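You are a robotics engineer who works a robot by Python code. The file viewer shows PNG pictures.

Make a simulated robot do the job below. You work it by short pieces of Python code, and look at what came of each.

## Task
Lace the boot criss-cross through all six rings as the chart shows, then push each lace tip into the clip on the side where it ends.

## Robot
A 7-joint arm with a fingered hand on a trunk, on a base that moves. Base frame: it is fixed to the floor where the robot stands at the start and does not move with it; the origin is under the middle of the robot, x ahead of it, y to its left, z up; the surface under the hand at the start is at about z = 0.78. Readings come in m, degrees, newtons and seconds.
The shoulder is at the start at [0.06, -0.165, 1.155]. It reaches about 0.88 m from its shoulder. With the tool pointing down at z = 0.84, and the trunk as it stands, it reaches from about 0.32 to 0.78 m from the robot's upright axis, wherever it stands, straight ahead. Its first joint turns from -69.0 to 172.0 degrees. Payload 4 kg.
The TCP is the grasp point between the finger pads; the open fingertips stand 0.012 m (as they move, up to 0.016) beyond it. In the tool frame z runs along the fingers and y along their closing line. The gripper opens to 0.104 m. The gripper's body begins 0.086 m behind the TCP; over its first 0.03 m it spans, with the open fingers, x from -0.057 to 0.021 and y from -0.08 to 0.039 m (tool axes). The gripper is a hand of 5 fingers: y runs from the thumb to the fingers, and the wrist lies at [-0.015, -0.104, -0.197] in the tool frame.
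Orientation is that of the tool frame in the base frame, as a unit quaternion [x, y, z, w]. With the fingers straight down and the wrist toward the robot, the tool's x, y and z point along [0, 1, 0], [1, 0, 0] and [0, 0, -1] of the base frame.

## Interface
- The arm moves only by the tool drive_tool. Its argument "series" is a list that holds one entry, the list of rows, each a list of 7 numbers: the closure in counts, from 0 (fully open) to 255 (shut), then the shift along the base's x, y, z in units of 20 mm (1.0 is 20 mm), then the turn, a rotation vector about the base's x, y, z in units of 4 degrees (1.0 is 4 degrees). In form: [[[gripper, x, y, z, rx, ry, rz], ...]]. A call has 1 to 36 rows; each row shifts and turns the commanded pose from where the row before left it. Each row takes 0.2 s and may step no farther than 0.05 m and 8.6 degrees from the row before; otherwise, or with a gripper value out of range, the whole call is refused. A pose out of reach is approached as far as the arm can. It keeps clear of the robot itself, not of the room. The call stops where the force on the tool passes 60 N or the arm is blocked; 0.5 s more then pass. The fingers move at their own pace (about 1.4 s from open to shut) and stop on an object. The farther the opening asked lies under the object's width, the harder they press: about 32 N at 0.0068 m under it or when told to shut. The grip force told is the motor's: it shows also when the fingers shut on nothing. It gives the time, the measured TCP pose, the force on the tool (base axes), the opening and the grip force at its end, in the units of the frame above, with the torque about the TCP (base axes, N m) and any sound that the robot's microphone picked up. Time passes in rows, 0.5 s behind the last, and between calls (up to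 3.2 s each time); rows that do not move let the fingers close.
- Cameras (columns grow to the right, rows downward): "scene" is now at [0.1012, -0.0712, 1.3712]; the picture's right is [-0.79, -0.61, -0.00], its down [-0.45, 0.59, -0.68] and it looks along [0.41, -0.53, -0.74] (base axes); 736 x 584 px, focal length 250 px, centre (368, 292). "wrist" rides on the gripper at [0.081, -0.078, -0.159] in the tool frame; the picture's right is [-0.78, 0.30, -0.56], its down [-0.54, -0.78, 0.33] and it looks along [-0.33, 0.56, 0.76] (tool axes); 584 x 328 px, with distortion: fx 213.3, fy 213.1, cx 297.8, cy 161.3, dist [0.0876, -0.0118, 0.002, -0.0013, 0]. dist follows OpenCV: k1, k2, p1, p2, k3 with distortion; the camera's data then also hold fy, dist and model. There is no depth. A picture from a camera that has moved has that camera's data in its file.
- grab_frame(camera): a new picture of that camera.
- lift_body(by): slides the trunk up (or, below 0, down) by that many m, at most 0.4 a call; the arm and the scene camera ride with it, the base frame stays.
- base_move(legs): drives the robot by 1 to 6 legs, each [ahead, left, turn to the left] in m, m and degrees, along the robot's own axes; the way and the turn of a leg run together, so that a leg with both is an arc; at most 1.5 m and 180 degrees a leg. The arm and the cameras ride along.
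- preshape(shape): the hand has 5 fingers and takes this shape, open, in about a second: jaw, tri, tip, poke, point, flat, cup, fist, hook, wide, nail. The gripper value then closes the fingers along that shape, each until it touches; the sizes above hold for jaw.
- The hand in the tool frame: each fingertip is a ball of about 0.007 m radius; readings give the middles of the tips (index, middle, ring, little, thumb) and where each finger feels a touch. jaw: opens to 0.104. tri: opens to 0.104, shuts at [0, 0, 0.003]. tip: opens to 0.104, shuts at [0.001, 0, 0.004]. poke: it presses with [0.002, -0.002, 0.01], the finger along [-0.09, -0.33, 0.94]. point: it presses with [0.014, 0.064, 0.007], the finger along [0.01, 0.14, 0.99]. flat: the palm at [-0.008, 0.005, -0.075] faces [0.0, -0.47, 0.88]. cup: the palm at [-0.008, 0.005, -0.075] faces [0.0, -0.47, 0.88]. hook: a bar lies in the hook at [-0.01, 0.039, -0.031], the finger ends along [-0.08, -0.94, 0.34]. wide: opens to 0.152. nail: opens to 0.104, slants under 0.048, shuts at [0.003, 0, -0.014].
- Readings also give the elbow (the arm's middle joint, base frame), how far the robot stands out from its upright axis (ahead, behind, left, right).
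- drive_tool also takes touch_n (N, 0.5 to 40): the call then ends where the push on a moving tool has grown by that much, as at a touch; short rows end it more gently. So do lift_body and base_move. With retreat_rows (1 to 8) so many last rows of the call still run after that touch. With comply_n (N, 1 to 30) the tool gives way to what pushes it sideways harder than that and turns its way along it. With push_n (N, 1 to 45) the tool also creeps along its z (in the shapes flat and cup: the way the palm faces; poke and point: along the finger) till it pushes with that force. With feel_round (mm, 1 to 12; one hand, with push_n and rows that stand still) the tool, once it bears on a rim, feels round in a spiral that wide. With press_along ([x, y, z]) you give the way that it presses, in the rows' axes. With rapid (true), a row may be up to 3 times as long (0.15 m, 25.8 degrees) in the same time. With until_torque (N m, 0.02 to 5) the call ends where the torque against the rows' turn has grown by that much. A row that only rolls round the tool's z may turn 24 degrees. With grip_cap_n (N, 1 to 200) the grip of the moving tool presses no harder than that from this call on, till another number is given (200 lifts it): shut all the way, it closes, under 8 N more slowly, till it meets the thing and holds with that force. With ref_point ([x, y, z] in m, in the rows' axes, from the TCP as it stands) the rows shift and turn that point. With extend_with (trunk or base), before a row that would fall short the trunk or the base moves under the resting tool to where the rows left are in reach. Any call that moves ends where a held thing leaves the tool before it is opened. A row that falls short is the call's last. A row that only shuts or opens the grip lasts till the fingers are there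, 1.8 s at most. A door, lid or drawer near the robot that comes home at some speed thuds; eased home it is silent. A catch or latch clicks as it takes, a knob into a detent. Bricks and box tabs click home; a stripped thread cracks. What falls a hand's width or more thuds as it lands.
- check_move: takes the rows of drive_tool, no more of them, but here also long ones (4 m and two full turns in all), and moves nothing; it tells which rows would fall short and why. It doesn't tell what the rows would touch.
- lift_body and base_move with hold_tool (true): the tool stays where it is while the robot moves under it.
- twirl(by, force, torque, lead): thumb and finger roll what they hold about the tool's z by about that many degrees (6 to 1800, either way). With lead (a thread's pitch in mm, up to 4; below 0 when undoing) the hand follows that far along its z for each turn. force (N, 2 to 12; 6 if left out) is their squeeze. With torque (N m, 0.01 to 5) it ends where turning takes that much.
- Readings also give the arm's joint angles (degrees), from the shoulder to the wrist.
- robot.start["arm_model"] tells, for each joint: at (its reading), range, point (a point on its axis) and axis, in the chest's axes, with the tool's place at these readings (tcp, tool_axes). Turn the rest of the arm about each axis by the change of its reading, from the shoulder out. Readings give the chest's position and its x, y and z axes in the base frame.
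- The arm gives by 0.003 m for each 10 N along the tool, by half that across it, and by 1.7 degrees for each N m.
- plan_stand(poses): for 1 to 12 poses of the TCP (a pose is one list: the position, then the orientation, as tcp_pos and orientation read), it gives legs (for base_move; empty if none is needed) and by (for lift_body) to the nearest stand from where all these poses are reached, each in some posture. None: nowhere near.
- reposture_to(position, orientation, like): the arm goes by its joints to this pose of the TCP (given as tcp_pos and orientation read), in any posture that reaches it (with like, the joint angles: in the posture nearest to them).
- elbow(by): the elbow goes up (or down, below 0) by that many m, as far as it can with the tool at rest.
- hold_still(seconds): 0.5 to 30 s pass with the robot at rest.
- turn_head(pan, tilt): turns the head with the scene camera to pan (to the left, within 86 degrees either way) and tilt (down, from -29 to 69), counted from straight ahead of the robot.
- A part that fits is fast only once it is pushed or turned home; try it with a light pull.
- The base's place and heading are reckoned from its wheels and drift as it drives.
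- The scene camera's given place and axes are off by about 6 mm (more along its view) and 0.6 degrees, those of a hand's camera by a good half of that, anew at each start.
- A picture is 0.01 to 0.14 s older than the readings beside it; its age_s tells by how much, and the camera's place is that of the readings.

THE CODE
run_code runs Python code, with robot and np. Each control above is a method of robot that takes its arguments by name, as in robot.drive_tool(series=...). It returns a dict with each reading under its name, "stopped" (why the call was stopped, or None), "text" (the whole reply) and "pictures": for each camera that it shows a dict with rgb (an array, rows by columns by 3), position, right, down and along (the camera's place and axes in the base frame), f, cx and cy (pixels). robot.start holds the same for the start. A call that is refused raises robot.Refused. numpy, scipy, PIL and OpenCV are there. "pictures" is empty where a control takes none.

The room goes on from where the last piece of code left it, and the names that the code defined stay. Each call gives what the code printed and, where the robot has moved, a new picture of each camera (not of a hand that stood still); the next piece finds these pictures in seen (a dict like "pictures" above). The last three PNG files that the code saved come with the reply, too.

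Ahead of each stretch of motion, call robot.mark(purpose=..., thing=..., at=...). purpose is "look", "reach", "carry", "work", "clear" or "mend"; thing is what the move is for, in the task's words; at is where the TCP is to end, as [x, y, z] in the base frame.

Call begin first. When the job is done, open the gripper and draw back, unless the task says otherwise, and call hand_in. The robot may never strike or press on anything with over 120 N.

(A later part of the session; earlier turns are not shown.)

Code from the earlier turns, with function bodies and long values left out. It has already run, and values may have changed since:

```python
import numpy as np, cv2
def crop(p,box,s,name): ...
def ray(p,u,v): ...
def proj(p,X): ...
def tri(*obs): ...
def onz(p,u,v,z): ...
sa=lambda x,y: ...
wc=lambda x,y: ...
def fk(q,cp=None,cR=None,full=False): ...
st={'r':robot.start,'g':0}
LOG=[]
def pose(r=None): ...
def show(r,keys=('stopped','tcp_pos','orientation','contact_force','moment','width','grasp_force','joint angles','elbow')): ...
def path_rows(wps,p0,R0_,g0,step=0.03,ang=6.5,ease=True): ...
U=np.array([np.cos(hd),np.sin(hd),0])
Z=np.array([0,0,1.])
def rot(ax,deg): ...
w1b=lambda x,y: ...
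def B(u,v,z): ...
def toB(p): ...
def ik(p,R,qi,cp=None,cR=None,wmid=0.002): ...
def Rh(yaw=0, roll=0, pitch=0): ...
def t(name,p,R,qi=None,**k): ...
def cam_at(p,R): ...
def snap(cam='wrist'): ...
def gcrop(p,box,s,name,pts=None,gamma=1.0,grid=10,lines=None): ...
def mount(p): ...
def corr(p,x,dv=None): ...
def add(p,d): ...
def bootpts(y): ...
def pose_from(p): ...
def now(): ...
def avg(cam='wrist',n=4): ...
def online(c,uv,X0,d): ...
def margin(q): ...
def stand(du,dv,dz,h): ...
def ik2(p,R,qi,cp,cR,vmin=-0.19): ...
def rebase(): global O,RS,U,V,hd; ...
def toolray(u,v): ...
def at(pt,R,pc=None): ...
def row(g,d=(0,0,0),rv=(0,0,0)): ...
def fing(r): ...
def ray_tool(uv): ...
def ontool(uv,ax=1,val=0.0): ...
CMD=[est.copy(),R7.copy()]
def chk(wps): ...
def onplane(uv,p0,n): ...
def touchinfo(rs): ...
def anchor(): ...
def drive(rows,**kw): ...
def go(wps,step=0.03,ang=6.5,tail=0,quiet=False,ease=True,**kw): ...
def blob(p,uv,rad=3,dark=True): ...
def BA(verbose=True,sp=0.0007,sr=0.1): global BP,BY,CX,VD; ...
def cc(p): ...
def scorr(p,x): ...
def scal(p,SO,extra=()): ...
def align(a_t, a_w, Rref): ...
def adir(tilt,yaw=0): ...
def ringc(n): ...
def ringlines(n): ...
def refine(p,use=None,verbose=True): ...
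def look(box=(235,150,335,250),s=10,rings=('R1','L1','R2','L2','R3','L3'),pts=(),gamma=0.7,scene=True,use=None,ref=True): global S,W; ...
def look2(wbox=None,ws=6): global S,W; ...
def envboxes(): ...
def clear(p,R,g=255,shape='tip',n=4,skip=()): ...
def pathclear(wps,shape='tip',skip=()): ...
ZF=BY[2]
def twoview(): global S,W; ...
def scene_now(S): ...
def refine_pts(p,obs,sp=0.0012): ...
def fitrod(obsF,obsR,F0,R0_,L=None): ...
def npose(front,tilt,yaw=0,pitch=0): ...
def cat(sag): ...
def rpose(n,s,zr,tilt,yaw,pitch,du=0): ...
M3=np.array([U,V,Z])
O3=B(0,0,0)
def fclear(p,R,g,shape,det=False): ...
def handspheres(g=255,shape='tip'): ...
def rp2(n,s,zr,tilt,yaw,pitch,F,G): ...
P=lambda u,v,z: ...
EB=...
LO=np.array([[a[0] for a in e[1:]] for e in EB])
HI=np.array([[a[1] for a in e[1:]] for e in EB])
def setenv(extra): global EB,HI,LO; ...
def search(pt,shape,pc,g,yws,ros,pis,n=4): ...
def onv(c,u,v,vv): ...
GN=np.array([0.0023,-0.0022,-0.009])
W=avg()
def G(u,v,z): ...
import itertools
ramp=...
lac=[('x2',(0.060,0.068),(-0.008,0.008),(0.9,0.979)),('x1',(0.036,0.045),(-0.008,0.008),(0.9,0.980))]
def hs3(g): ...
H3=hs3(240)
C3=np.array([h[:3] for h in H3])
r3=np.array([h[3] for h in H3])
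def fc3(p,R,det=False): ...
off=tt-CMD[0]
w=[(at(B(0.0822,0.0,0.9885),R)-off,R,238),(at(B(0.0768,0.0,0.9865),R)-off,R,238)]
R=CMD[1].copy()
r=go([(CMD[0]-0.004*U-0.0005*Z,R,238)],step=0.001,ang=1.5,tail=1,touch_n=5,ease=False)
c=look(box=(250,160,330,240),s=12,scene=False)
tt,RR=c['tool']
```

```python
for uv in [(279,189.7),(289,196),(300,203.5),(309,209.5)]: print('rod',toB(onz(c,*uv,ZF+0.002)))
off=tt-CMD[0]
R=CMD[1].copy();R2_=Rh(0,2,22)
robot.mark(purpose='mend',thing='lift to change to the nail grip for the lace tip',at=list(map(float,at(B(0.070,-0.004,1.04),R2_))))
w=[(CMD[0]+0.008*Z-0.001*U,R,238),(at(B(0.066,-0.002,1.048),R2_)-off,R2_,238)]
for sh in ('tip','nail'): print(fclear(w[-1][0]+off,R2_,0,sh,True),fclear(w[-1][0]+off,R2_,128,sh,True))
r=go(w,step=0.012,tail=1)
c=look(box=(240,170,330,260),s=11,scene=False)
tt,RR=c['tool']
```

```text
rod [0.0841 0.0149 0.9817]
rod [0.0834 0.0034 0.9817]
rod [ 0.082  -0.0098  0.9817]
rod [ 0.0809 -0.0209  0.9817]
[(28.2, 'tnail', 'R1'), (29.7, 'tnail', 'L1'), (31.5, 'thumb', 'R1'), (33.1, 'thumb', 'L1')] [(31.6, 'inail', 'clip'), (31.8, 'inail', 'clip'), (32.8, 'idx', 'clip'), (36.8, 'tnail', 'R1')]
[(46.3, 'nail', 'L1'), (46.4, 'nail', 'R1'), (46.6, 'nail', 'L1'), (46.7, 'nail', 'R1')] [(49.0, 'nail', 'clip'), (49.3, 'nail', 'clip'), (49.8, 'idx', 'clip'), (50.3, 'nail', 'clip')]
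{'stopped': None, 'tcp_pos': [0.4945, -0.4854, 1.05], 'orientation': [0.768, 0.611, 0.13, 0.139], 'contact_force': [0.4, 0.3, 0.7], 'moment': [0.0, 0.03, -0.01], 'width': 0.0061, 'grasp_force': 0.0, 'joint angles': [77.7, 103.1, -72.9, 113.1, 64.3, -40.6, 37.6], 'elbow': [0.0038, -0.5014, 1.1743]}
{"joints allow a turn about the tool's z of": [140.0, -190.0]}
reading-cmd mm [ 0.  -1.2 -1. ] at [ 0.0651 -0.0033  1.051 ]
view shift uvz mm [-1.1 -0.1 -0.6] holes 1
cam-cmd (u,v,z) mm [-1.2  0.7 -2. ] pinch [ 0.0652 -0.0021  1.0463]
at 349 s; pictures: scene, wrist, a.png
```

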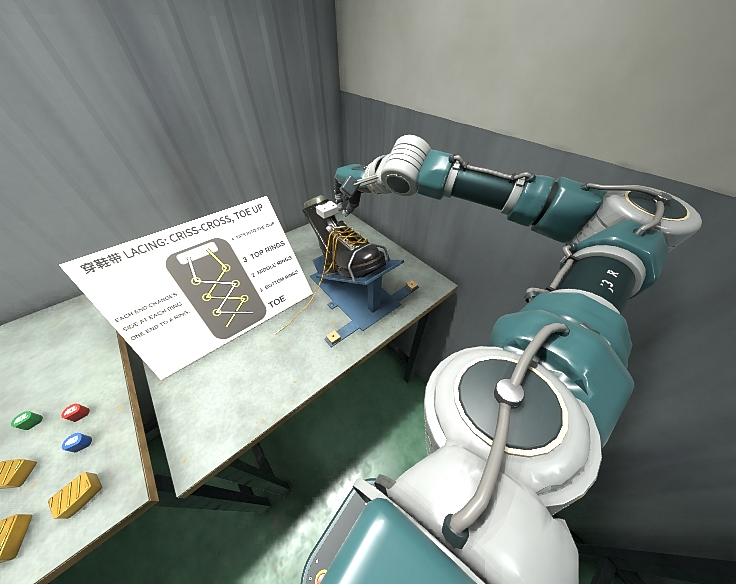

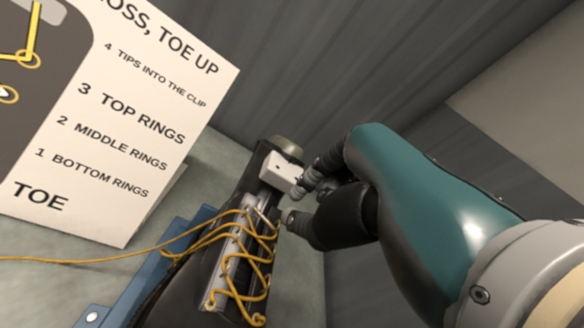

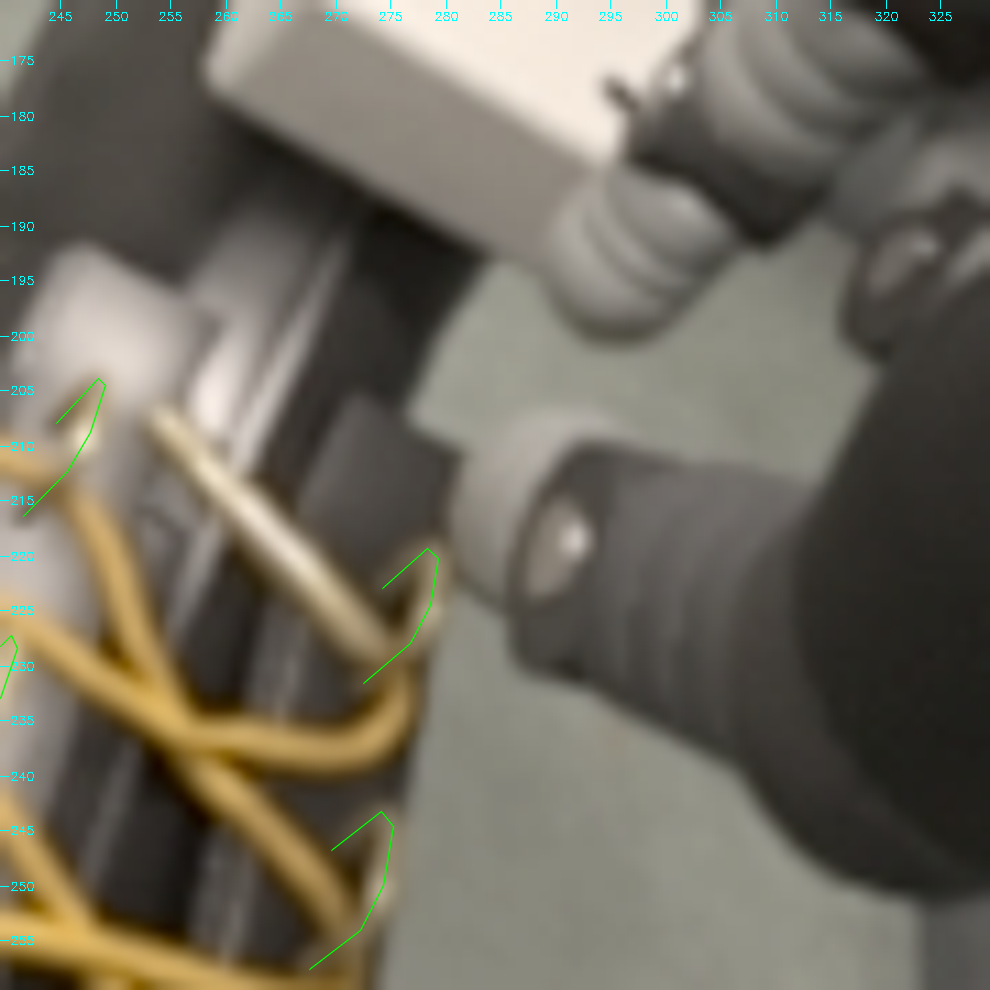

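```python
S=avg('scene',8);cs=scene_now(S)
pts=[onz(c,*uv,ZF+0.002) for uv in [(253,207),(263,217.5),(274,229.5)]]
for X in pts: print('rod',toB(X))
for uv in [(246,215),(250,222),(253,230),(256,236),(264,245)]: print('A',toB(onz(c,*uv,ZF+0.003)))
for uv in [(243,227),(252,233),(262,237),(272,237),(276,233)]: print('B',toB(onz(c,*uv,ZF+0.004)))
gcrop(S,(325,212,360,242),28,'c.png',gamma=0.8,grid=5,pts=proj(cs,np.array(pts)),lines=[proj(cs,ringlines(n)) for n in ('R3','L3')])
V2=[W,c]
```

```text
scene shift [-0.0776 -0.4181]
rod [0.096  0.0115 0.9817]
rod [ 0.0893 -0.0035  0.9817]
rod [ 0.0814 -0.0201  0.9817]
A [0.0813 0.0167 0.9827]
A [0.0757 0.0101 0.9827]
A [0.0686 0.0044 0.9827]
A [ 0.0638 -0.0006  0.9827]
A [ 0.0585 -0.0116  0.9827]
B [0.0661 0.016  0.9837]
B [0.0643 0.0049 0.9837]
B [ 0.065  -0.0069  0.9837]
B [ 0.0702 -0.0184  0.9837]
B [ 0.0769 -0.0223  0.9837]
at 349 s; pictures: c.png
```

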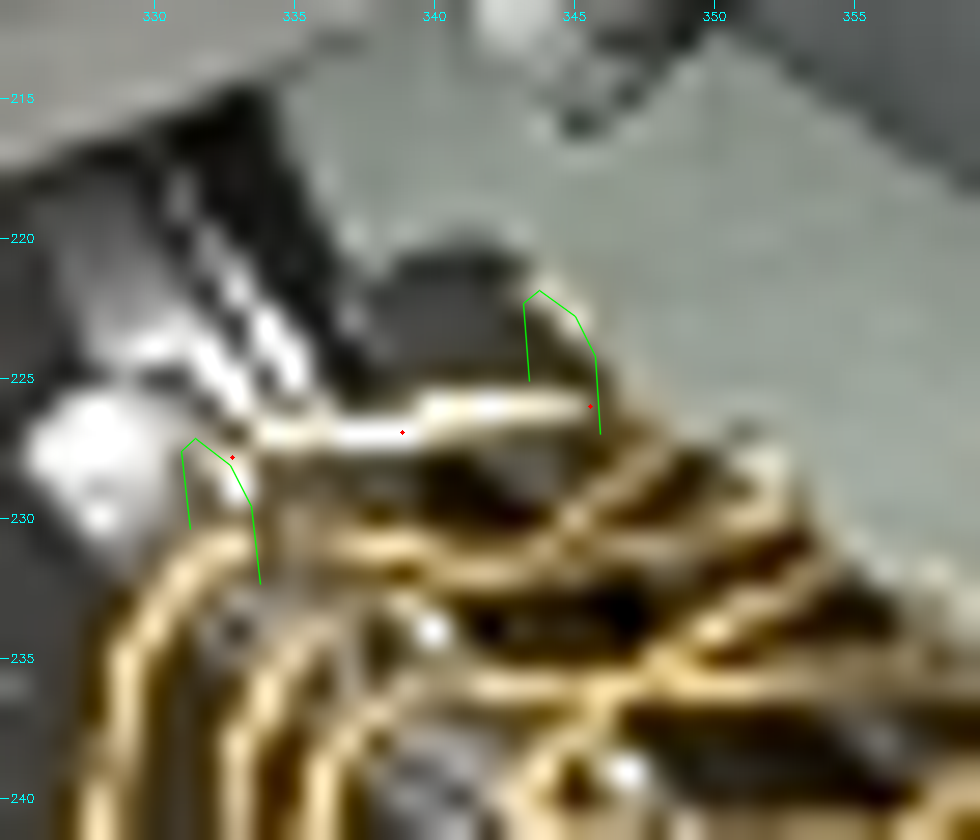

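```python
X,res=tri((c,253,207),(cs,333.3,227.2));print(toB(X),res)
def rampz(u): return np.interp(u,[0.06,0.072,0.090,0.098,0.125],[0.970,0.974,0.9790,0.985,1.003])
ramp=[('ramp',(u,0.2),(-0.008,0.008),(0.9,float(rampz(u)))) for u in np.arange(0.06,0.13,0.002)]
lac=[('x2',(0.061,0.067),(-0.008,0.008),(0.9,0.978)),('x1',(0.036,0.045),(-0.008,0.008),(0.9,0.978))]
setenv(ramp+lac)
rod=lambda v:(0.0814+(v+0.0201)*0.44,v)
for vg in (-0.010,-0.008,-0.006,-0.004,-0.002):
    ug,_=rod(vg);print((round(ug,4),vg))
    for ro in (5,10,15,20,25):
        res=[]
        for yw,pi in itertools.product(range(-42,-13,3),range(0,28,3)):
            R=Rh(yw,ro,pi);res.append((fc3(at(B(ug,vg,ZF+0.0028),R,GN),R),yw,ro,pi))
        b=max(res);R=Rh(*b[1:]);print('   ',b[1:],fc3(at(B(ug,vg,ZF+0.0028),R,GN),R,True)[:3])
```

```text
[0.0911 0.0131 0.987 ] [0.0004, 0.0004]
(0.0858, -0.01)
    (-33, 5, 21) [(-1.8, 'thIP', 'flapL'), (-1.5, 'idx2', 'R3'), (-1.3, 'nail', 'flapR')]
    (-27, 10, 21) [(-1.7, 'nail', 'flapR'), (-1.6, 'thIP', 'flapL'), (-1.4, 'thumb', 'flapR')]
    (-27, 15, 0) [(-1.7, 'idx', 'R3'), (-0.9, 'idxPIP', 'clip'), (-0.7, 'idx3', 'clip')]
    (-24, 20, 0) [(-1.6, 'idx', 'R3'), (-0.8, 'nail', 'flapR'), (-0.8, 'nail', 'flapR')]
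    (-21, 25, 0) [(-1.4, 'idx', 'R3'), (-1.1, 'nail', 'flapR'), (-1.1, 'nail', 'flapR')]
(0.0867, -0.008)
    (-39, 5, 3) [(-0.8, 'idxPIP', 'clip'), (-0.7, 'idx', 'R3'), (-0.3, 'idx3', 'clip')]
    (-36, 10, 0) [(-0.6, 'idx', 'R3'), (-0.1, 'nail', 'flapR'), (-0.1, 'nail', 'flapR')]
    (-33, 15, 0) [(-0.5, 'idx', 'R3'), (-0.5, 'nail', 'flapR'), (-0.5, 'nail', 'flapR')]
    (-30, 20, 0) [(-0.8, 'nail', 'flapR'), (-0.8, 'nail', 'flapR'), (-0.8, 'nail', 'flapR')]
    (-24, 25, 0) [(-1.1, 'nail', 'flapR'), (-1.1, 'nail', 'flapR'), (-1.1, 'nail', 'flapR')]
(0.0876, -0.006)
    (-42, 5, 0) [(-1.7, 'idxP', 'clip'), (-0.8, 'nail', 'ramp'), (-0.7, 'idx', 'ramp')]
    (-42, 10, 0) [(-0.8, 'nail', 'ramp'), (-0.4, 'idx', 'ramp'), (-0.3, 'idx', 'ramp')]
    (-39, 15, 3) [(-0.3, 'nail', 'flapR'), (-0.2, 'thIP', 'L2'), (-0.2, 'nail', 'ramp')]
    (-30, 20, 15) [(0.1, 'idx2', 'R3'), (0.1, 'thIP', 'L2'), (0.2, 'idxPIP', 'clip')]
    (-27, 25, 15) [(-0.1, 'nail', 'flapR'), (0.1, 'idx2', 'R3'), (0.1, 'midDIP', 'R3')]
(0.0885, -0.004)
    (-42, 5, 3) [(-3.3, 'idxPIP', 'clip'), (-3.0, 'thIP', 'L2'), (-2.3, 'idx', 'ramp')]
    (-42, 10, 0) [(-2.3, 'idx', 'ramp'), (-1.9, 'idx', 'ramp'), (-1.2, 'idx', 'ramp')]
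    (-42, 15, 0) [(-1.9, 'idx', 'ramp'), (-1.7, 'idx', 'ramp'), (-0.8, 'idx', 'ramp')]
    (-42, 20, 0) [(-1.6, 'idx', 'ramp'), (-1.6, 'idx', 'ramp'), (-0.8, 'nail', 'flapR')]
    (-27, 25, 18) [(-1.0, 'nail', 'ramp'), (-0.6, 'thIP', 'flapL'), (-0.6, 'th3', 'flapL')]
(0.0894, -0.002)
    (-42, 5, 0) [(-5.0, 'idxP', 'clip'), (-4.5, 'idxPIP', 'clip'), (-3.9, 'idx', 'ramp')]
    (-42, 10, 3) [(-3.5, 'thIP', 'L2'), (-3.4, 'idxPIP', 'clip'), (-3.2, 'idx', 'ramp')]
    (-39, 15, 3) [(-3.3, 'idx', 'ramp'), (-2.9, 'idxPIP', 'clip'), (-2.9, 'thIP', 'L2')]
    (-39, 20, 3) [(-3.1, 'idx', 'ramp'), (-2.7, 'thIP', 'L2'), (-2.3, 'idx', 'ramp')]
    (-30, 25, 12) [(-2.3, 'thIP', 'L2'), (-2.2, 'idxPIP', 'clip'), (-2.2, 'nail', 'ramp')]
at 349 s; pictures: none, as the robot has not moved
```

```python
off=tt-CMD[0]
for a_ in [(-29,19,12),(-33,14,2),(-30,18,6)]:
    R=Rh(*a_)
    w=[(at(B(0.080,-0.010,ZF+0.030),R,GN),R,232),(at(B(0.0868,-0.007,ZF+0.003),R,GN),R,238)]
    rows=path_rows(w,CMD[0],CMD[1],232,0.02,6,False)
    print(a_,robot.check_move(series=[rows])['text'][:400])
    print([fc3(at(B(0.0868,-0.007,ZF+0.003),R,GN)-R[:,2]*d,R,True)[0] for d in (0,0.004,0.008,0.015,0.025)])
    print([fc3(at(B(0.0868,-0.007,ZF+0.003+d),R,GN),R,True)[0] for d in (0,0.004,0.008,0.015,0.025)])
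    print(toB(w[1][0]+R@np.array([0.081,-0.078,-0.159])))
```

```text
(-29, 19, 12) every row is in reach
fingertips at the last pose, as now bent (base frame): [[0.527, -0.502, 0.972], [0.493, -0.503, 1.014], [0.477, -0.514, 1.015], [0.467, -0.522, 1.018], [0.511, -0.487, 0.969]]
[(-0.9, 'nail', 'flapR'), (-0.4, 'idx', 'R3'), (0.3, 'idx', 'R3'), (3.5, 'nail', 'R3'), (10.5, 'idx3', 'clip')]
[(-0.9, 'nail', 'flapR'), (-0.6, 'idxPIP', 'clip'), (-0.6, 'idxPIP', 'clip'), (0.1, 'idxPIP', 'clip'), (2.0, 'idx3', 'clip')]
[0.0101 0.0719 1.1321]
(-33, 14, 2) every row is in reach
fingertips at the last pose, as now bent (base frame): [[0.525, -0.501, 0.97], [0.499, -0.504, 1.017], [0.483, -0.515, 1.02], [0.474, -0.523, 1.024], [0.509, -0.486, 0.97]]
[(-1.2, 'idxPIP', 'clip'), (-1.3, 'idx3', 'clip'), (-0.4, 'idx3', 'clip'), (1.2, 'idx3', 'clip'), (3.5, 'idx3', 'clip')]
[(-1.2, 'idxPIP', 'clip'), (-2.2, 'idx3', 'clip'), (-2.2, 'idx3', 'clip'), (-2.2, 'idx3', 'clip'), (-2.2, 'idx3', 'clip')]
[0.0411 0.0713 1.1446]
(-30, 18, 6) every row is in reach
fingertips at the last pose, as now bent (base frame): [[0.526, -0.501, 0.971], [0.496, -0.505, 1.015], [0.48, -0.516, 1.017], [0.47, -0.524, 1.02], [0.509, -0.486, 0.969]]
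[(-1.3, 'idxPIP', 'clip'), (-0.5, 'idx', 'R3'), (-0.4, 'idx', 'R3'), (2.6, 'nail', 'R3'), (6.5, 'idx3', 'clip')]
[(-1.3, 'idxPIP', 'clip'), (-1.3, 'idxPIP', 'clip'), (-1.3, 'idxPIP', 'clip'), (-1.3, 'idxPIP', 'clip'), (-1.0, 'idx3', 'clip')]
[0.0235 0.0656 1.1413]
at 349 s; pictures: scene, wrist
```

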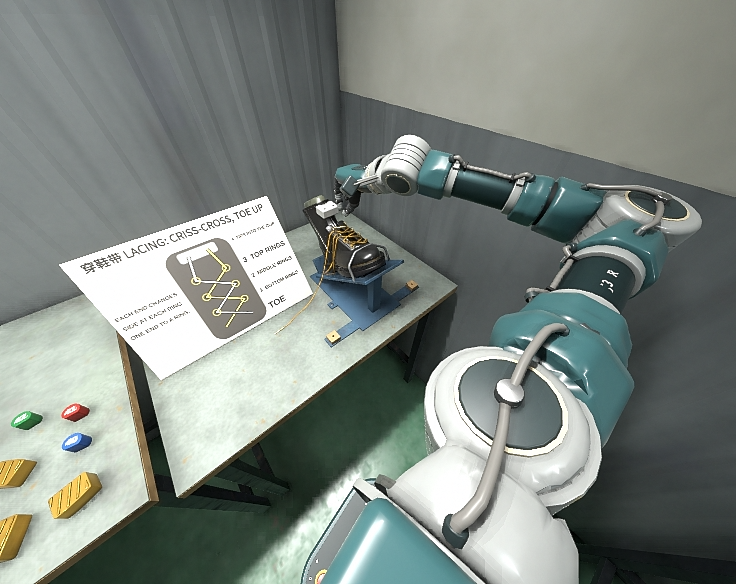

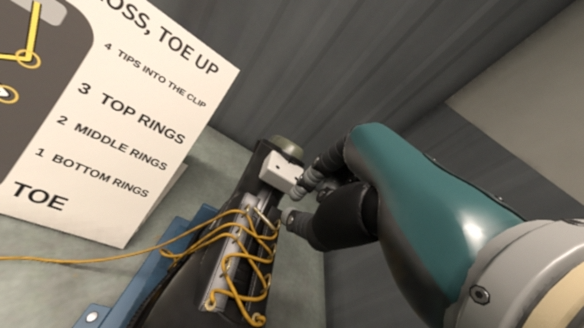

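```python
R=Rh(-29,20,13)
robot.mark(purpose='reach',thing='lace tip beyond the top right ring',at=list(map(float,at(B(0.0868,-0.007,ZF+0.003),R,GN))))
r=robot.preshape(shape='nail');st['r']=r;st['g']=0;LOG.append(r)
Rm=Rh(-20,14,16)
w=[(at(B(0.070,-0.008,1.042),Rm,GN)-off,Rm,232),(at(B(0.076,-0.012,1.02),R,GN)-off,R,232),(at(B(0.0815,-0.010,ZF+0.020),R,GN)-off,R,232)]
print(pathclear([(p+off,R_,g) for p,R_,g in w],'nail'))
r=go(w[:1],step=0.01,ang=3.5,quiet=True,grip_cap_n=200);print(r['width'])
r=go(w[1:],step=0.008,ang=3.5,tail=1,touch_n=4)
c=look(box=(250,160,340,250),s=11)
tt,RR=c['tool'];print(toB(tt+RR@GN),fc3(tt,RR,True),r['fingertips'])
```

```text
[(5.6, 'nail', 'R3', 9, 10), (13.6, 'idxDIP', 'clip', 8, 10), (19.7, 'idxDIP', 'clip', 7, 10)]
0.0175
{'stopped': None, 'tcp_pos': [0.5112, -0.4984, 0.9934], 'orientation': [0.901, 0.384, 0.201, 0.031], 'contact_force': [0.1, 0.2, 0.3], 'moment': [-0.03, -0.02, -0.01], 'width': 0.0087, 'grasp_force': 0.0, 'joint angles': [74.7, 97.2, -77.5, 110.4, 49.3, -49.4, 81.1], 'elbow': [0.0384, -0.5046, 1.1687]}
{"joints allow a turn about the tool's z of": [120.0, -30.0]}
reading-cmd mm [-2.4 -0.8  0.3] at [ 0.0867 -0.0122  0.9931]
view shift uvz mm [ 0.9  0.7 -1.3] holes 2
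cam-cmd (u,v,z) mm [-1.7  0.1 -1.5] pinch [ 0.0865 -0.0113  0.9889]
[ 0.0811 -0.0106  1.0002] [(5.8, 'nail', 'R3'), (7.3, 'nail', 'R3'), (7.8, 'idxPIP', 'clip'), (8.1, 'idx3', 'clip')] [[0.0035, 0.012, -0.0127], [-0.0096, -0.0036, -0.0472], [-0.0253, -0.0067, -0.0545], [-0.0362, -0.0081, -0.0608], [0.0034, -0.013, -0.0151]]
at 354 s; pictures: scene, wrist, a.png, c.png
```

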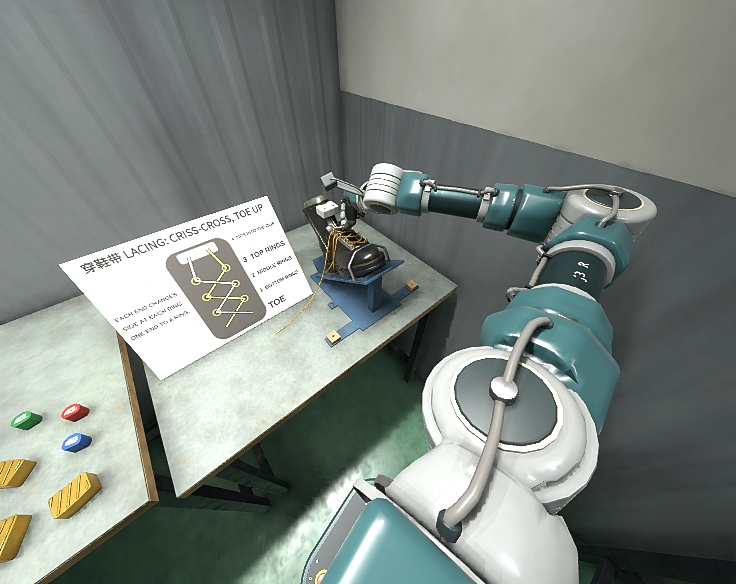

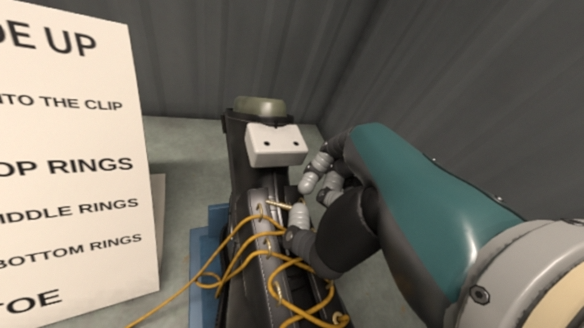

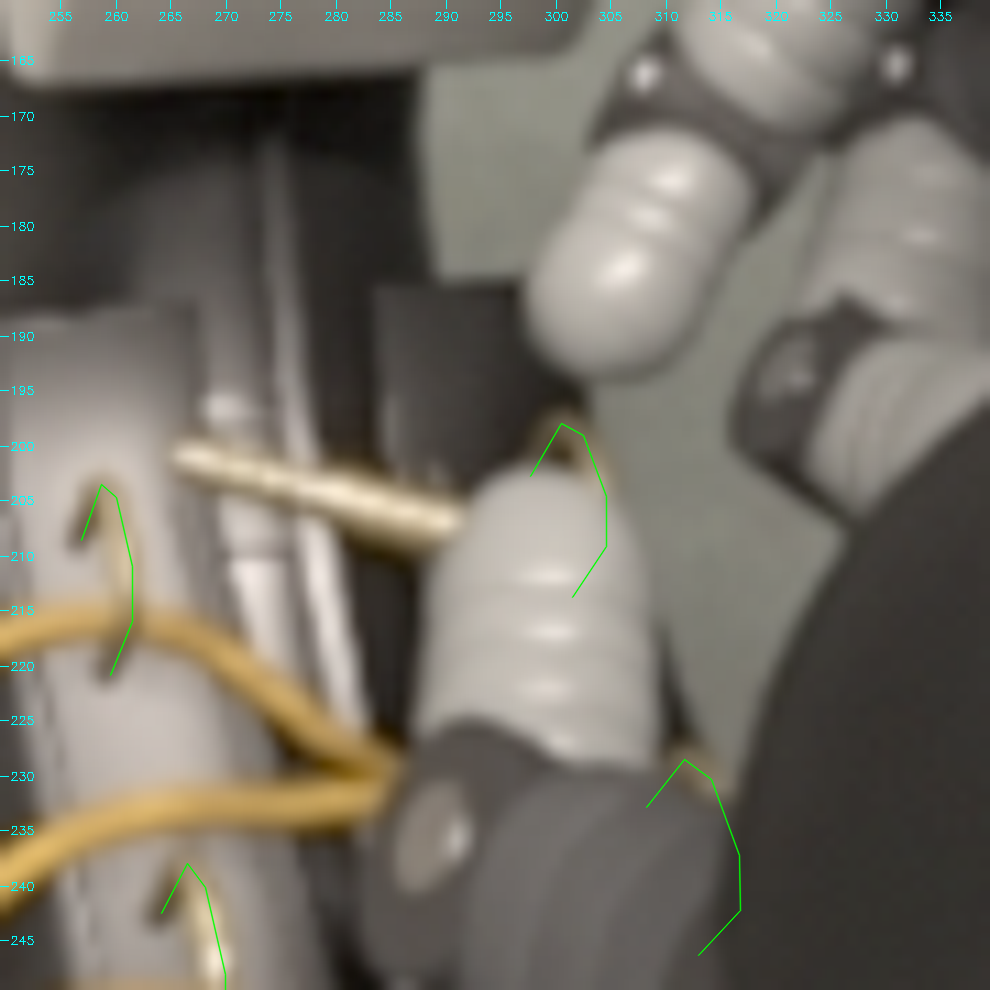

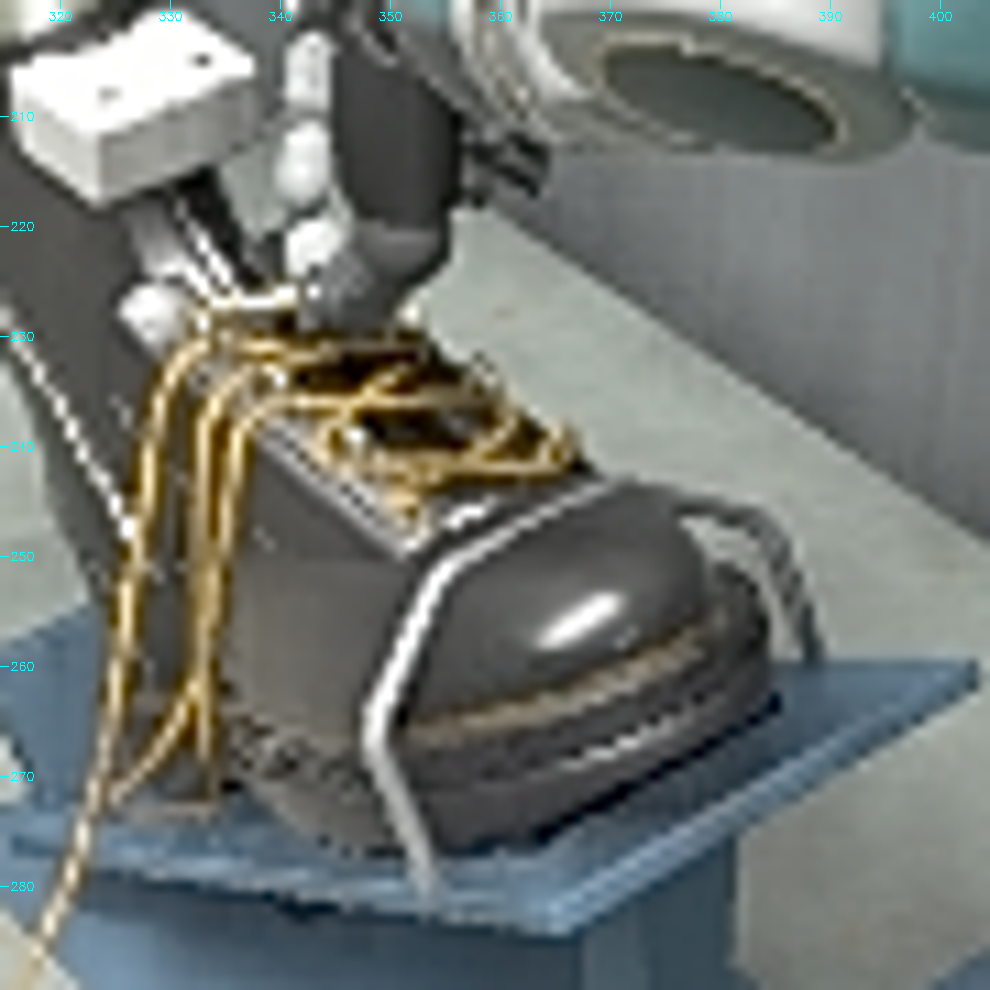

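```python
X,res=tri((c,265,200.6),(V2[1],253,207));print(toB(X),res)
def plane(cam,a,b):
    o,d1=ray(cam,*a);_,d2=ray(cam,*b);n=np.cross(d1,d2);return o,n/np.linalg.norm(n)
o,n=plane(V2[1],(253,207),(274,229.5))
P=[]
for uv in [(265,200.6),(278,204),(290,207.4)]:
    o2,d=ray(c,*uv);Xp=o2+d*((o-o2)@n)/(d@n);P.append(Xp);print(toB(Xp),toB(onz(c,*uv,ZF+0.002)))
print(toB(c['position']),toB(V2[1]['position']))
H3=hs3(234);C3=np.array([h[:3] for h in H3]);r3=np.array([h[3] for h in H3])
```

```text
[0.0985 0.0106 0.9788] [0.0001, 0.0001]
[0.0984 0.0107 0.979 ] [0.0969 0.0116 0.9817]
[ 0.0931 -0.0004  0.9792] [0.0917 0.0006 0.9817]
[ 0.0874 -0.0104  0.9803] [ 0.0867 -0.0097  0.9817]
[0.0038 0.0677 1.1482] [-0.0661  0.0756  1.1694]
at 354 s; pictures: none, as the robot has not moved
```

```python
H3=hs3(240);C3=np.array([h[:3] for h in H3]);r3=np.array([h[3] for h in H3])
ramp=[('ramp',(u,0.2),(-0.003,0.003),(0.9,float(rampz(u)))) for u in np.arange(0.06,0.13,0.003)]+[('rampw',(u,0.2),(-0.008,0.008),(0.9,float(rampz(u))-0.003)) for u in np.arange(0.06,0.13,0.003)]
setenv(ramp+lac)
keep=[i for i,e in enumerate(EB) if e[0] not in('card','table','wall','plate','plate2','blockL','blockR','post','toe')]
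EB=[EB[i] for i in keep];LO=LO[keep];HI=HI[keep]
GO2=np.array([0.0025,-0.0005,-0.009])
rod=lambda v:(0.0815+(v+0.020)*0.475,v)
out=[]
for vg in (-0.009,-0.007,-0.005,-0.003):
  ug,_=rod(vg)
  for yw,ro,pi in itertools.product(range(-40,-17,3),range(6,31,4),range(0,22,3)):
    R=Rh(yw,ro,pi)
    z=None
    for zz in np.arange(0.005,-0.0011,-0.0005):
        if fc3(at(B(ug,vg,ZF+zz),R,GO2),R)>=-0.0003: z=zz
        elif z is not None: break
    if z is None: continue
    p=at(B(ug,vg,ZF+z),R,GO2)
    dep=[max((p+R@np.array([x,y,-0.0068]))[2] for y in (0.0015,-0.0035))-ZF for x in (-0.002,0.0025)]
    out.append((np.mean(dep),vg,yw,ro,pi,z,dep))
out.sort(key=lambda a:a[0])
for o_ in out[:25]:
    _,vg,yw,ro,pi,z,dep=o_;R=Rh(yw,ro,pi)
    print(vg,yw,ro,pi,round(z*1000,1),(np.array(dep)*1000).round(1),fc3(at(B(rod(vg)[0],vg,ZF+z),R,GO2),R,True)[:4])
```

```text
-0.007 -37 14 0 3.0 [-0.2  0.9] [(-0.3, 'nail', 'flapR'), (-0.3, 'nail', 'flapR'), (0.1, 'idx2', 'R3'), (0.4, 'idxPIP', 'clip')]
-0.005 -40 14 0 3.0 [-0.2  0.9] [(-0.3, 'nail', 'flapR'), (-0.3, 'nail', 'flapR'), (-0.1, 'idxPIP', 'clip'), (-0.1, 'thIP', 'L2')]
-0.007 -37 14 3 3.0 [-0.1  1. ] [(-0.3, 'idx2', 'R3'), (-0.1, 'nail', 'flapR'), (0.2, 'idxPIP', 'clip'), (0.4, 'nail', 'flapR')]
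-0.007 -40 10 0 3.0 [0.1 0.8] [(-0.2, 'idx2', 'R3'), (0.0, 'nail', 'flapR'), (0.0, 'nail', 'flapR'), (0.4, 'idxPIP', 'clip')]
-0.007 -34 22 0 3.5 [-0.2  1.5] [(-0.3, 'nail', 'flapR'), (-0.3, 'nail', 'flapR'), (0.1, 'idx2', 'R3'), (0.4, 'idx', 'R3')]
-0.007 -31 22 0 3.5 [-0.2  1.5] [(-0.3, 'nail', 'flapR'), (-0.3, 'nail', 'flapR'), (0.2, 'idxPIP', 'clip'), (0.3, 'nail', 'flapR')]
-0.005 -40 22 0 3.5 [-0.2  1.5] [(-0.3, 'nail', 'flapR'), (-0.3, 'nail', 'flapR'), (0.1, 'idx2', 'R3'), (0.7, 'midDIP', 'R3')]
-0.005 -37 22 0 3.5 [-0.2  1.5] [(-0.3, 'nail', 'flapR'), (-0.3, 'nail', 'flapR'), (0.1, 'nail', 'rampw'), (0.3, 'nail', 'rampw')]
-0.007 -37 18 0 3.5 [0.  1.4] [(-0.2, 'idx2', 'R3'), (-0.0, 'nail', 'flapR'), (-0.0, 'nail', 'flapR'), (0.3, 'idx', 'R3')]
-0.007 -34 18 0 3.5 [0.  1.4] [(-0.0, 'nail', 'flapR'), (-0.0, 'nail', 'flapR'), (0.3, 'idxPIP', 'clip'), (0.4, 'idx2', 'R3')]
-0.005 -40 18 0 3.5 [0.  1.4] [(-0.0, 'nail', 'flapR'), (-0.0, 'nail', 'flapR'), (0.5, 'nail', 'rampw'), (0.5, 'idx2', 'R3')]
-0.005 -37 18 0 3.5 [0.  1.4] [(-0.2, 'idxPIP', 'clip'), (-0.0, 'nail', 'flapR'), (-0.0, 'nail', 'flapR'), (0.0, 'nail', 'rampw')]
-0.007 -31 22 3 3.5 [-0.1  1.6] [(-0.2, 'nail', 'flapR'), (0.2, 'nail', 'flapR'), (0.3, 'idx2', 'R3'), (0.3, 'nail', 'flapR')]
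-0.005 -37 22 3 3.5 [-0.1  1.6] [(-0.2, 'nail', 'flapR'), (0.2, 'thIP', 'L2'), (0.3, 'nail', 'rampw'), (0.3, 'nail', 'flapR')]
-0.005 -34 22 3 3.5 [-0.1  1.6] [(-0.2, 'nail', 'rampw'), (-0.2, 'nail', 'flapR'), (-0.1, 'idxPIP', 'clip'), (0.3, 'nail', 'flapR')]
-0.007 -34 18 3 3.5 [0.1 1.5] [(-0.0, 'idx2', 'R3'), (0.1, 'nail', 'flapR'), (0.3, 'idxPIP', 'clip'), (0.5, 'nail', 'flapR')]
-0.005 -37 18 3 3.5 [0.1 1.5] [(-0.2, 'thIP', 'L2'), (-0.2, 'idxPIP', 'clip'), (0.1, 'nail', 'flapR'), (0.2, 'nail', 'rampw')]
-0.007 -31 22 6 3.5 [-0.   1.7] [(-0.2, 'idx2', 'R3'), (-0.1, 'nail', 'flapR'), (0.2, 'nail', 'flapR'), (0.6, 'idx', 'R3')]
-0.005 -34 22 6 3.5 [-0.   1.7] [(-0.1, 'thIP', 'L2'), (-0.1, 'nail', 'flapR'), (-0.0, 'nail', 'rampw'), (0.2, 'idxPIP', 'clip')]
-0.007 -25 26 9 3.5 [-0.1  1.8] [(-0.3, 'nail', 'flapR'), (-0.2, 'idxPIP', 'clip'), (-0.2, 'nail', 'flapR'), (0.1, 'idx2', 'R3')]
-0.005 -31 26 9 3.5 [-0.1  1.8] [(-0.3, 'midDIP', 'R3'), (-0.2, 'nail', 'flapR'), (0.5, 'idx2', 'R3'), (0.5, 'nail', 'rampw')]
-0.007 -31 30 0 4.0 [-0.2  2.1] [(-0.3, 'nail', 'flapR'), (-0.3, 'nail', 'flapR'), (0.1, 'idx2', 'R3'), (0.2, 'idx', 'R3')]
-0.007 -28 30 0 4.0 [-0.2  2.1] [(-0.3, 'nail', 'flapR'), (-0.3, 'nail', 'flapR'), (0.3, 'nail', 'flapR'), (0.5, 'idx', 'R3')]
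-0.007 -25 30 0 4.0 [-0.2  2.1] [(-0.3, 'nail', 'flapR'), (-0.3, 'nail', 'flapR'), (-0.0, 'nail', 'flapR'), (0.1, 'idxPIP', 'clip')]
-0.007 -34 26 0 4.0 [0. 2.] [(-0.3, 'idx2', 'R3'), (-0.1, 'nail', 'flapR'), (-0.1, 'nail', 'flapR'), (0.1, 'idx', 'R3')]
at 354 s; pictures: none, as the robot has not moved
```

```python
ug,vg=rod(-0.0065)
for dz in (0.017,0.013,0.009,0.006,0.003,0):
    res=[]
    for du,dv,yw,ro,pi in itertools.product((-0.004,-0.002,0) if dz>0.005 else (0,),(-0.004,-0.003,-0.002,-0.001,0,0.001),(-34,),(18,21,24),(3,6,9)):
        R=Rh(yw,ro,pi);res.append((round(fc3(at(B(ug+du,vg+dv,ZF+0.0035+dz),R,GO2),R),4),du,dv,yw,ro,pi))
    res.sort(reverse=True);print(dz,res[:2])
    R=Rh(-34,20,4);print('     ',fc3(at(B(ug,vg,ZF+0.0035+dz),R,GO2),R,True)[:3])
```

```text
0.017 [(np.float64(0.006), -0.004, 0, -34, 24, 9), (np.float64(0.006), -0.004, -0.002, -34, 21, 9)]
      [(0.4, 'idx3', 'clip'), (0.8, 'idxPIP', 'clip'), (4.8, 'idxDIP', 'clip')]
0.013 [(np.float64(0.0035), 0, -0.001, -34, 24, 9), (np.float64(0.0035), 0, -0.003, -34, 21, 9)]
      [(0.4, 'idx3', 'clip'), (0.7, 'idxPIP', 'clip'), (3.7, 'nail', 'R3')]
0.009 [(np.float64(0.0027), 0, 0.001, -34, 24, 9), (np.float64(0.0025), 0, 0, -34, 24, 9)]
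      [(0.4, 'idx3', 'clip'), (0.7, 'idxPIP', 'clip'), (2.4, 'idx', 'R3')]
0.006 [(np.float64(0.0013), 0, 0.001, -34, 24, 9), (np.float64(0.0013), 0, 0, -34, 21, 9)]
      [(0.4, 'idx3', 'clip'), (0.7, 'idxPIP', 'clip'), (1.2, 'idx', 'R3')]
0.003 [(np.float64(0.0003), 0, 0.001, -34, 21, 6), (np.float64(0.0002), 0, 0.001, -34, 24, 3)]
      [(0.2, 'idx2', 'R3'), (0.5, 'idx3', 'clip'), (0.7, 'idxPIP', 'clip')]
0 [(np.float64(-0.0), 0, 0.001, -34, 21, 6), (np.float64(0.0), 0, -0.001, -34, 18, 3)]
      [(-0.0, 'nail', 'flapR'), (0.0, 'idx2', 'R3'), (0.6, 'nail', 'flapR')]
at 354 s; pictures: none, as the robot has not moved
```

```python
off=tt-CMD[0]
Ra,Rb=Rh(-33,22,9),Rh(-34,21,6)
w=[(at(B(ug-0.002,vg-0.001,ZF+0.016),Ra,GO2)-off,Ra,240),(at(B(ug-0.0005,vg,ZF+0.009),Rb,GO2)-off,Rb,240)]
r=go(w,step=0.003,ang=2,tail=1,touch_n=4)
c=look(box=(260,160,340,240),s=12,scene=False)
tt,RR=c['tool'];print(toB(tt+RR@GO2),(ug,vg),fc3(tt,RR,True),r['fingertips'],r.get('touch'))
if r.get('touch'): print([toB(tt+RR@np.array(q)) for q in r['touch'] if q])
```

```text
{'stopped': None, 'tcp_pos': [0.5177, -0.4928, 0.9805], 'orientation': [0.916, 0.354, 0.19, -0.017], 'contact_force': [-0.3, 0.4, -0.3], 'moment': [0.02, -0.05, -0.04], 'width': 0.0063, 'grasp_force': 0.0, 'joint angles': [74.5, 94.2, -76.7, 107.3, 54.9, -53.2, 81.0], 'elbow': [0.0569, -0.5048, 1.1655]}
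{'touch': [[0.0039, 0.036, -0.0251], None, None, None, None], "joints allow a turn about the tool's z of": [130.0, -30.0]}
reading-cmd mm [-1.   0.3 -0.5] at [ 0.0907 -0.0067  0.981 ]
view shift uvz mm [-0.5  0.2 -1.3] holes 2
cam-cmd (u,v,z) mm [-1.4  0.9 -1.7] pinch [ 0.0906 -0.0049  0.9765]
[ 0.0876 -0.0056  0.9884] (0.0879125, -0.0065) [(0.8, 'idxPIP', 'clip'), (1.0, 'idx2', 'R3'), (1.6, 'idx3', 'clip'), (1.9, 'idx', 'R3')] [[0.004, 0.0098, -0.0141], [-0.0096, -0.0036, -0.0472], [-0.0253, -0.0067, -0.0545], [-0.0359, -0.0071, -0.062], [0.0032, -0.0115, -0.0153]] [[0.0039, 0.036, -0.0251], None, None, None, None]
[array([ 0.1129, -0.0297,  1.0077])]
at 356 s; pictures: scene, wrist, a.png
```

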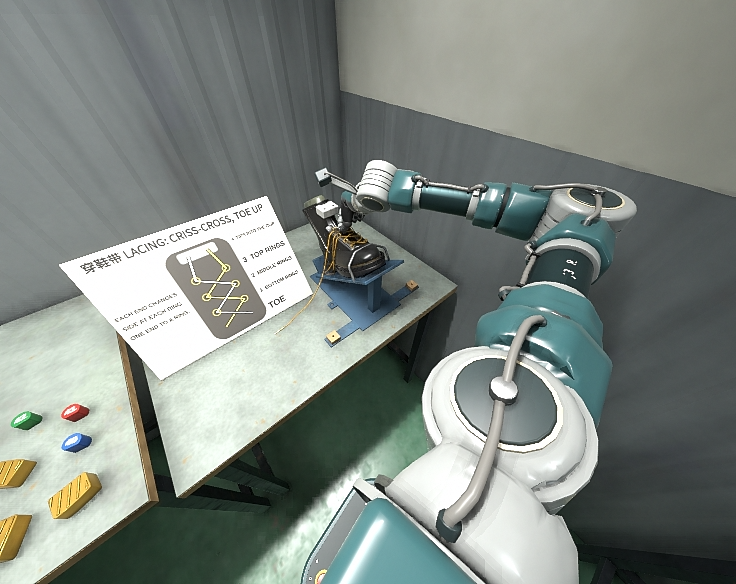

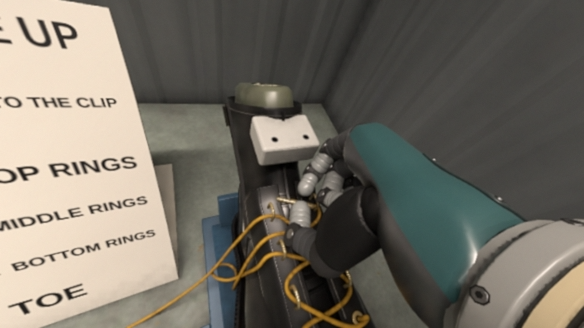

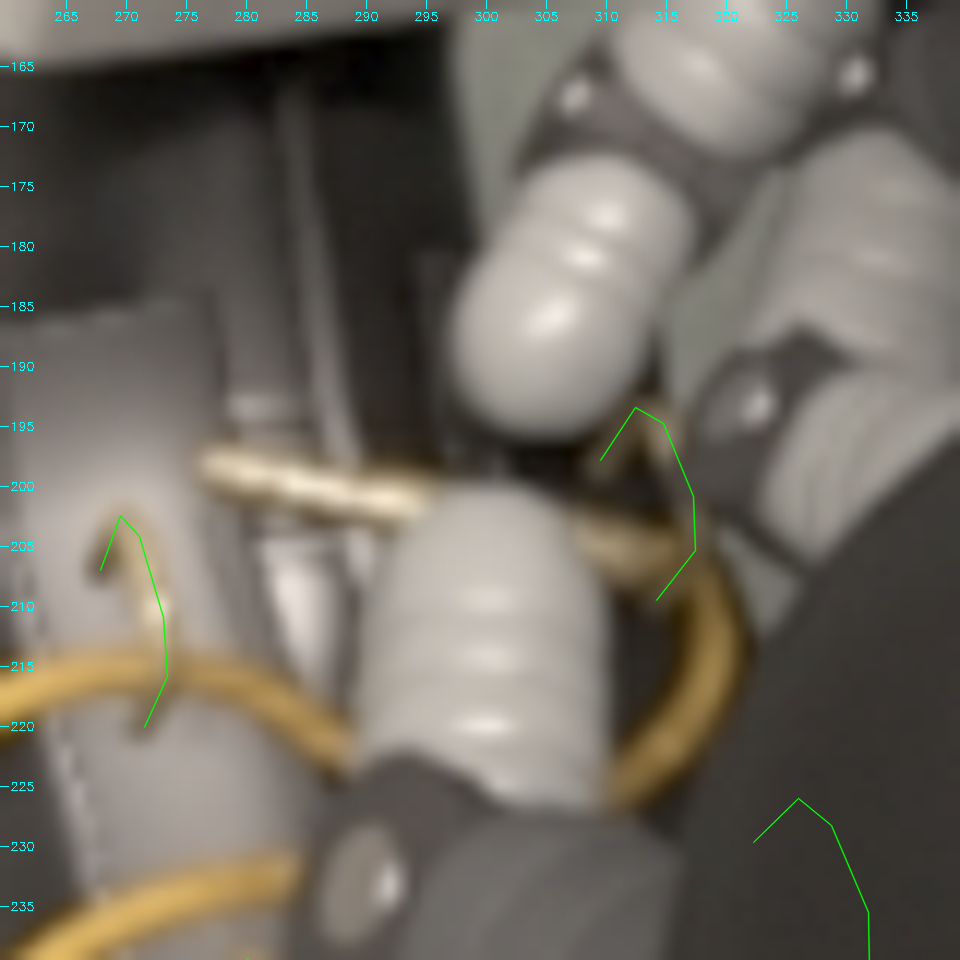

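```python
for uv in [(276,198),(293,201.3),(311,205)]: 
    X=onz(c,*uv,ZF+0.002);print('rod',toB(X),RR.T@(X-tt))
off=tt-CMD[0]
Rc=Rh(-34,20,5)
w=[(at(B(0.0876,-0.0062,ZF+0.0025),Rc,GO2)-off,Rc,240)]
r=go(w,step=0.0012,ang=1,tail=2,touch_n=3.5)
c=look(box=(260,160,340,240),s=12,scene=False)
tt,RR=c['tool'];print(toB(tt+RR@GO2),(ug,vg),fc3(tt,RR,True),r['fingertips'],r.get('touch'))
if r.get('touch'): print([toB(tt+RR@np.array(q)) for q in r['touch'] if q])
```

```text
rod [0.0968 0.0113 0.9817] [ 0.018  -0.0038  0.0039]
rod [ 0.0906 -0.0025  0.9817] [ 0.004  -0.0007 -0.0012]
rod [ 0.0836 -0.0175  0.9817] [-0.0112  0.0026 -0.0067]
{'stopped': None, 'tcp_pos': [0.5169, -0.4937, 0.9755], 'orientation': [0.916, 0.357, 0.18, -0.022], 'contact_force': [0.3, 0.3, 0.7], 'moment': [0.0, 0.01, -0.02], 'width': 0.0065, 'grasp_force': 0.0, 'joint angles': [74.3, 93.7, -76.6, 106.4, 56.2, -53.6, 79.3], 'elbow': [0.0608, -0.5062, 1.1614]}
{'mean force': [0.06, -0.25, 0.5], "joints allow a turn about the tool's z of": [130.0, -30.0]}
reading-cmd mm [-1.4 -0.1  0.8] at [ 0.0904 -0.0072  0.9747]
view shift uvz mm [-0.6 -0.3 -0.7] holes 2
cam-cmd (u,v,z) mm [-0.9  0.9 -1. ] pinch [ 0.0908 -0.0054  0.9709]
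[ 0.0881 -0.0062  0.9829] (0.0879125, -0.0065) [(-0.2, 'nail', 'flapR'), (0.1, 'idx2', 'R3'), (0.4, 'idxPIP', 'clip'), (0.6, 'nail', 'flapR')] [[0.003, 0.0098, -0.0128], [-0.0096, -0.0036, -0.0472], [-0.0253, -0.0067, -0.0545], [-0.0359, -0.0071, -0.062], [0.0032, -0.0115, -0.0153]] None
at 358 s; pictures: scene, wrist, a.png
```

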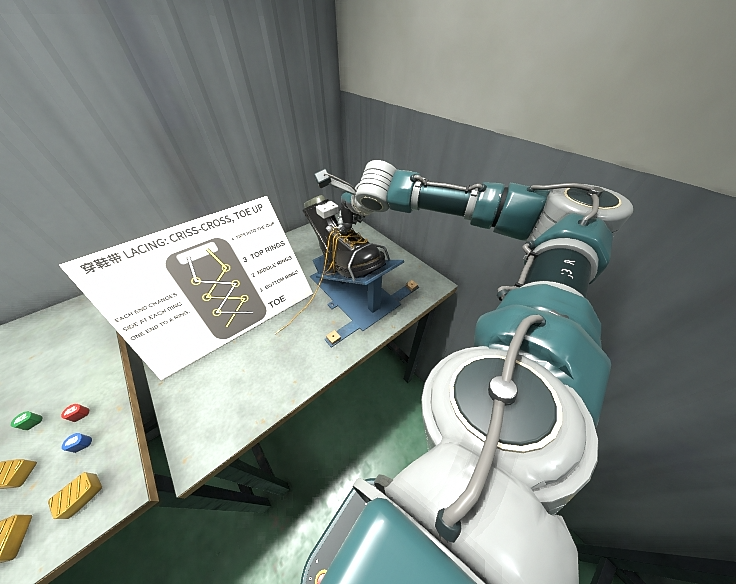

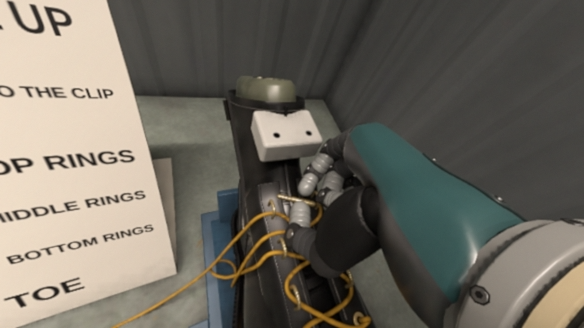

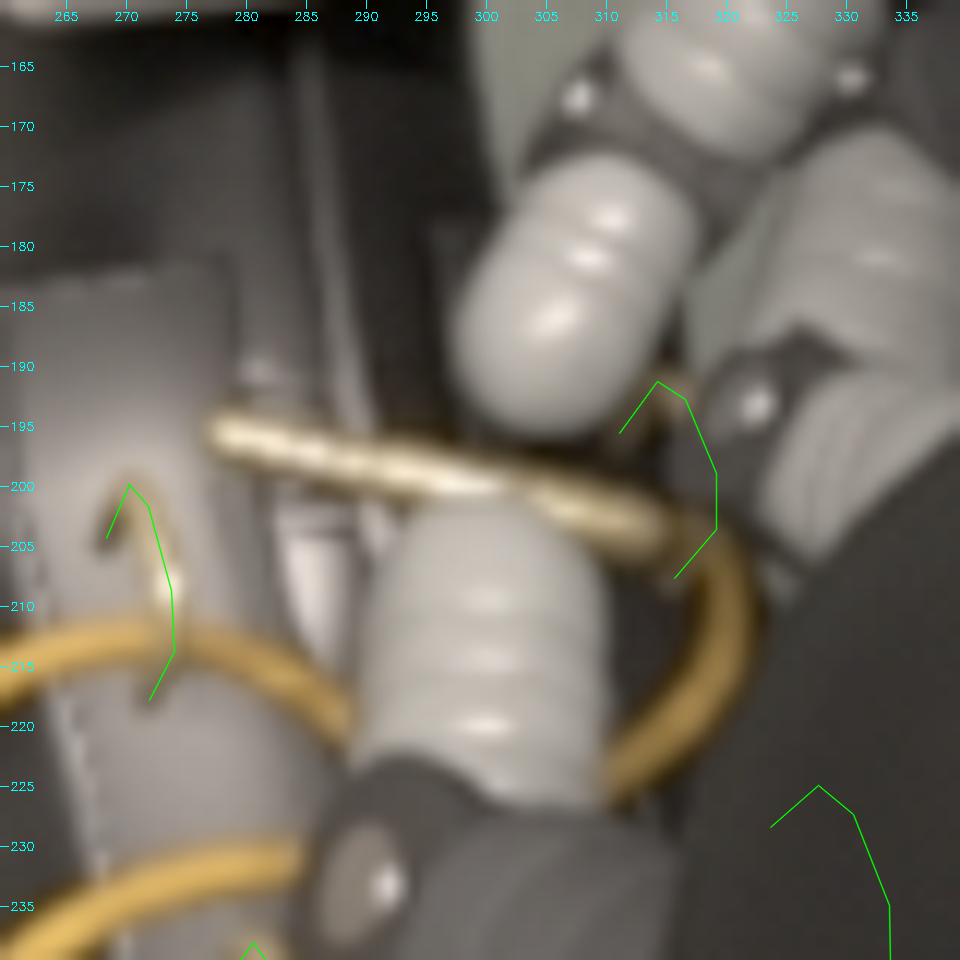

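```python
R=CMD[1].copy()
r=go([(CMD[0]-0.0035*Z,R,240)],step=0.0007,tail=2,touch_n=2.5,ease=False)
c=look(box=(260,160,340,240),s=12,scene=False)
tt,RR=c['tool'];print(toB(tt+RR@GO2),fc3(tt,RR,True),r['fingertips'],r.get('touch'))
if r.get('touch'): print([toB(tt+RR@np.array(q)) for q in r['touch'] if q])
```

```text
{'stopped': "stopped in row 4: the force on the tool changed by as much as was asked; the commanded pose now lies on the row's line, as far along as the tool got", 'tcp_pos': [0.5183, -0.4937, 0.9746], 'orientation': [0.916, 0.357, 0.18, -0.022], 'contact_force': [0.2, 0.3, 0.4], 'moment': [0.0, -0.02, 0.0], 'width': 0.0061, 'grasp_force': 0.0, 'joint angles': [74.1, 93.6, -76.6, 106.3, 56.1, -53.6, 79.4], 'elbow': [0.0608, -0.5062, 1.1614]}
{'touch': [None, [-0.0096, 0.0072, -0.0246], None, None, None], "joints allow a turn about the tool's z of": [130.0, -30.0], 'stopped in row 4': "the force on the tool changed by as much as was asked; the commanded pose now lies on the row's line, as far along as the tool got"}
reading-cmd mm [ 0.2 -0.3  0.1] at [ 0.0902 -0.007   0.9745]
view shift uvz mm [-0.4  0.4 -1.5] holes 2
cam-cmd (u,v,z) mm [-0.6  0.7 -1.6] pinch [ 0.0907 -0.0054  0.9702]
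[ 0.088  -0.0062  0.9821] [(-1.0, 'nail', 'flapR'), (-0.1, 'nail', 'flapR'), (0.1, 'idx2', 'R3'), (0.5, 'idxPIP', 'clip')] [[0.003, 0.0098, -0.0128], [-0.0082, -0.0024, -0.047], [-0.0253, -0.0067, -0.0545], [-0.0359, -0.0071, -0.062], [0.0032, -0.0115, -0.0153]] [None, [-0.0096, 0.0072, -0.0246], None, None, None]
[array([ 0.0838, -0.0237,  0.9933])]
at 359 s; pictures: scene, wrist, a.png
```

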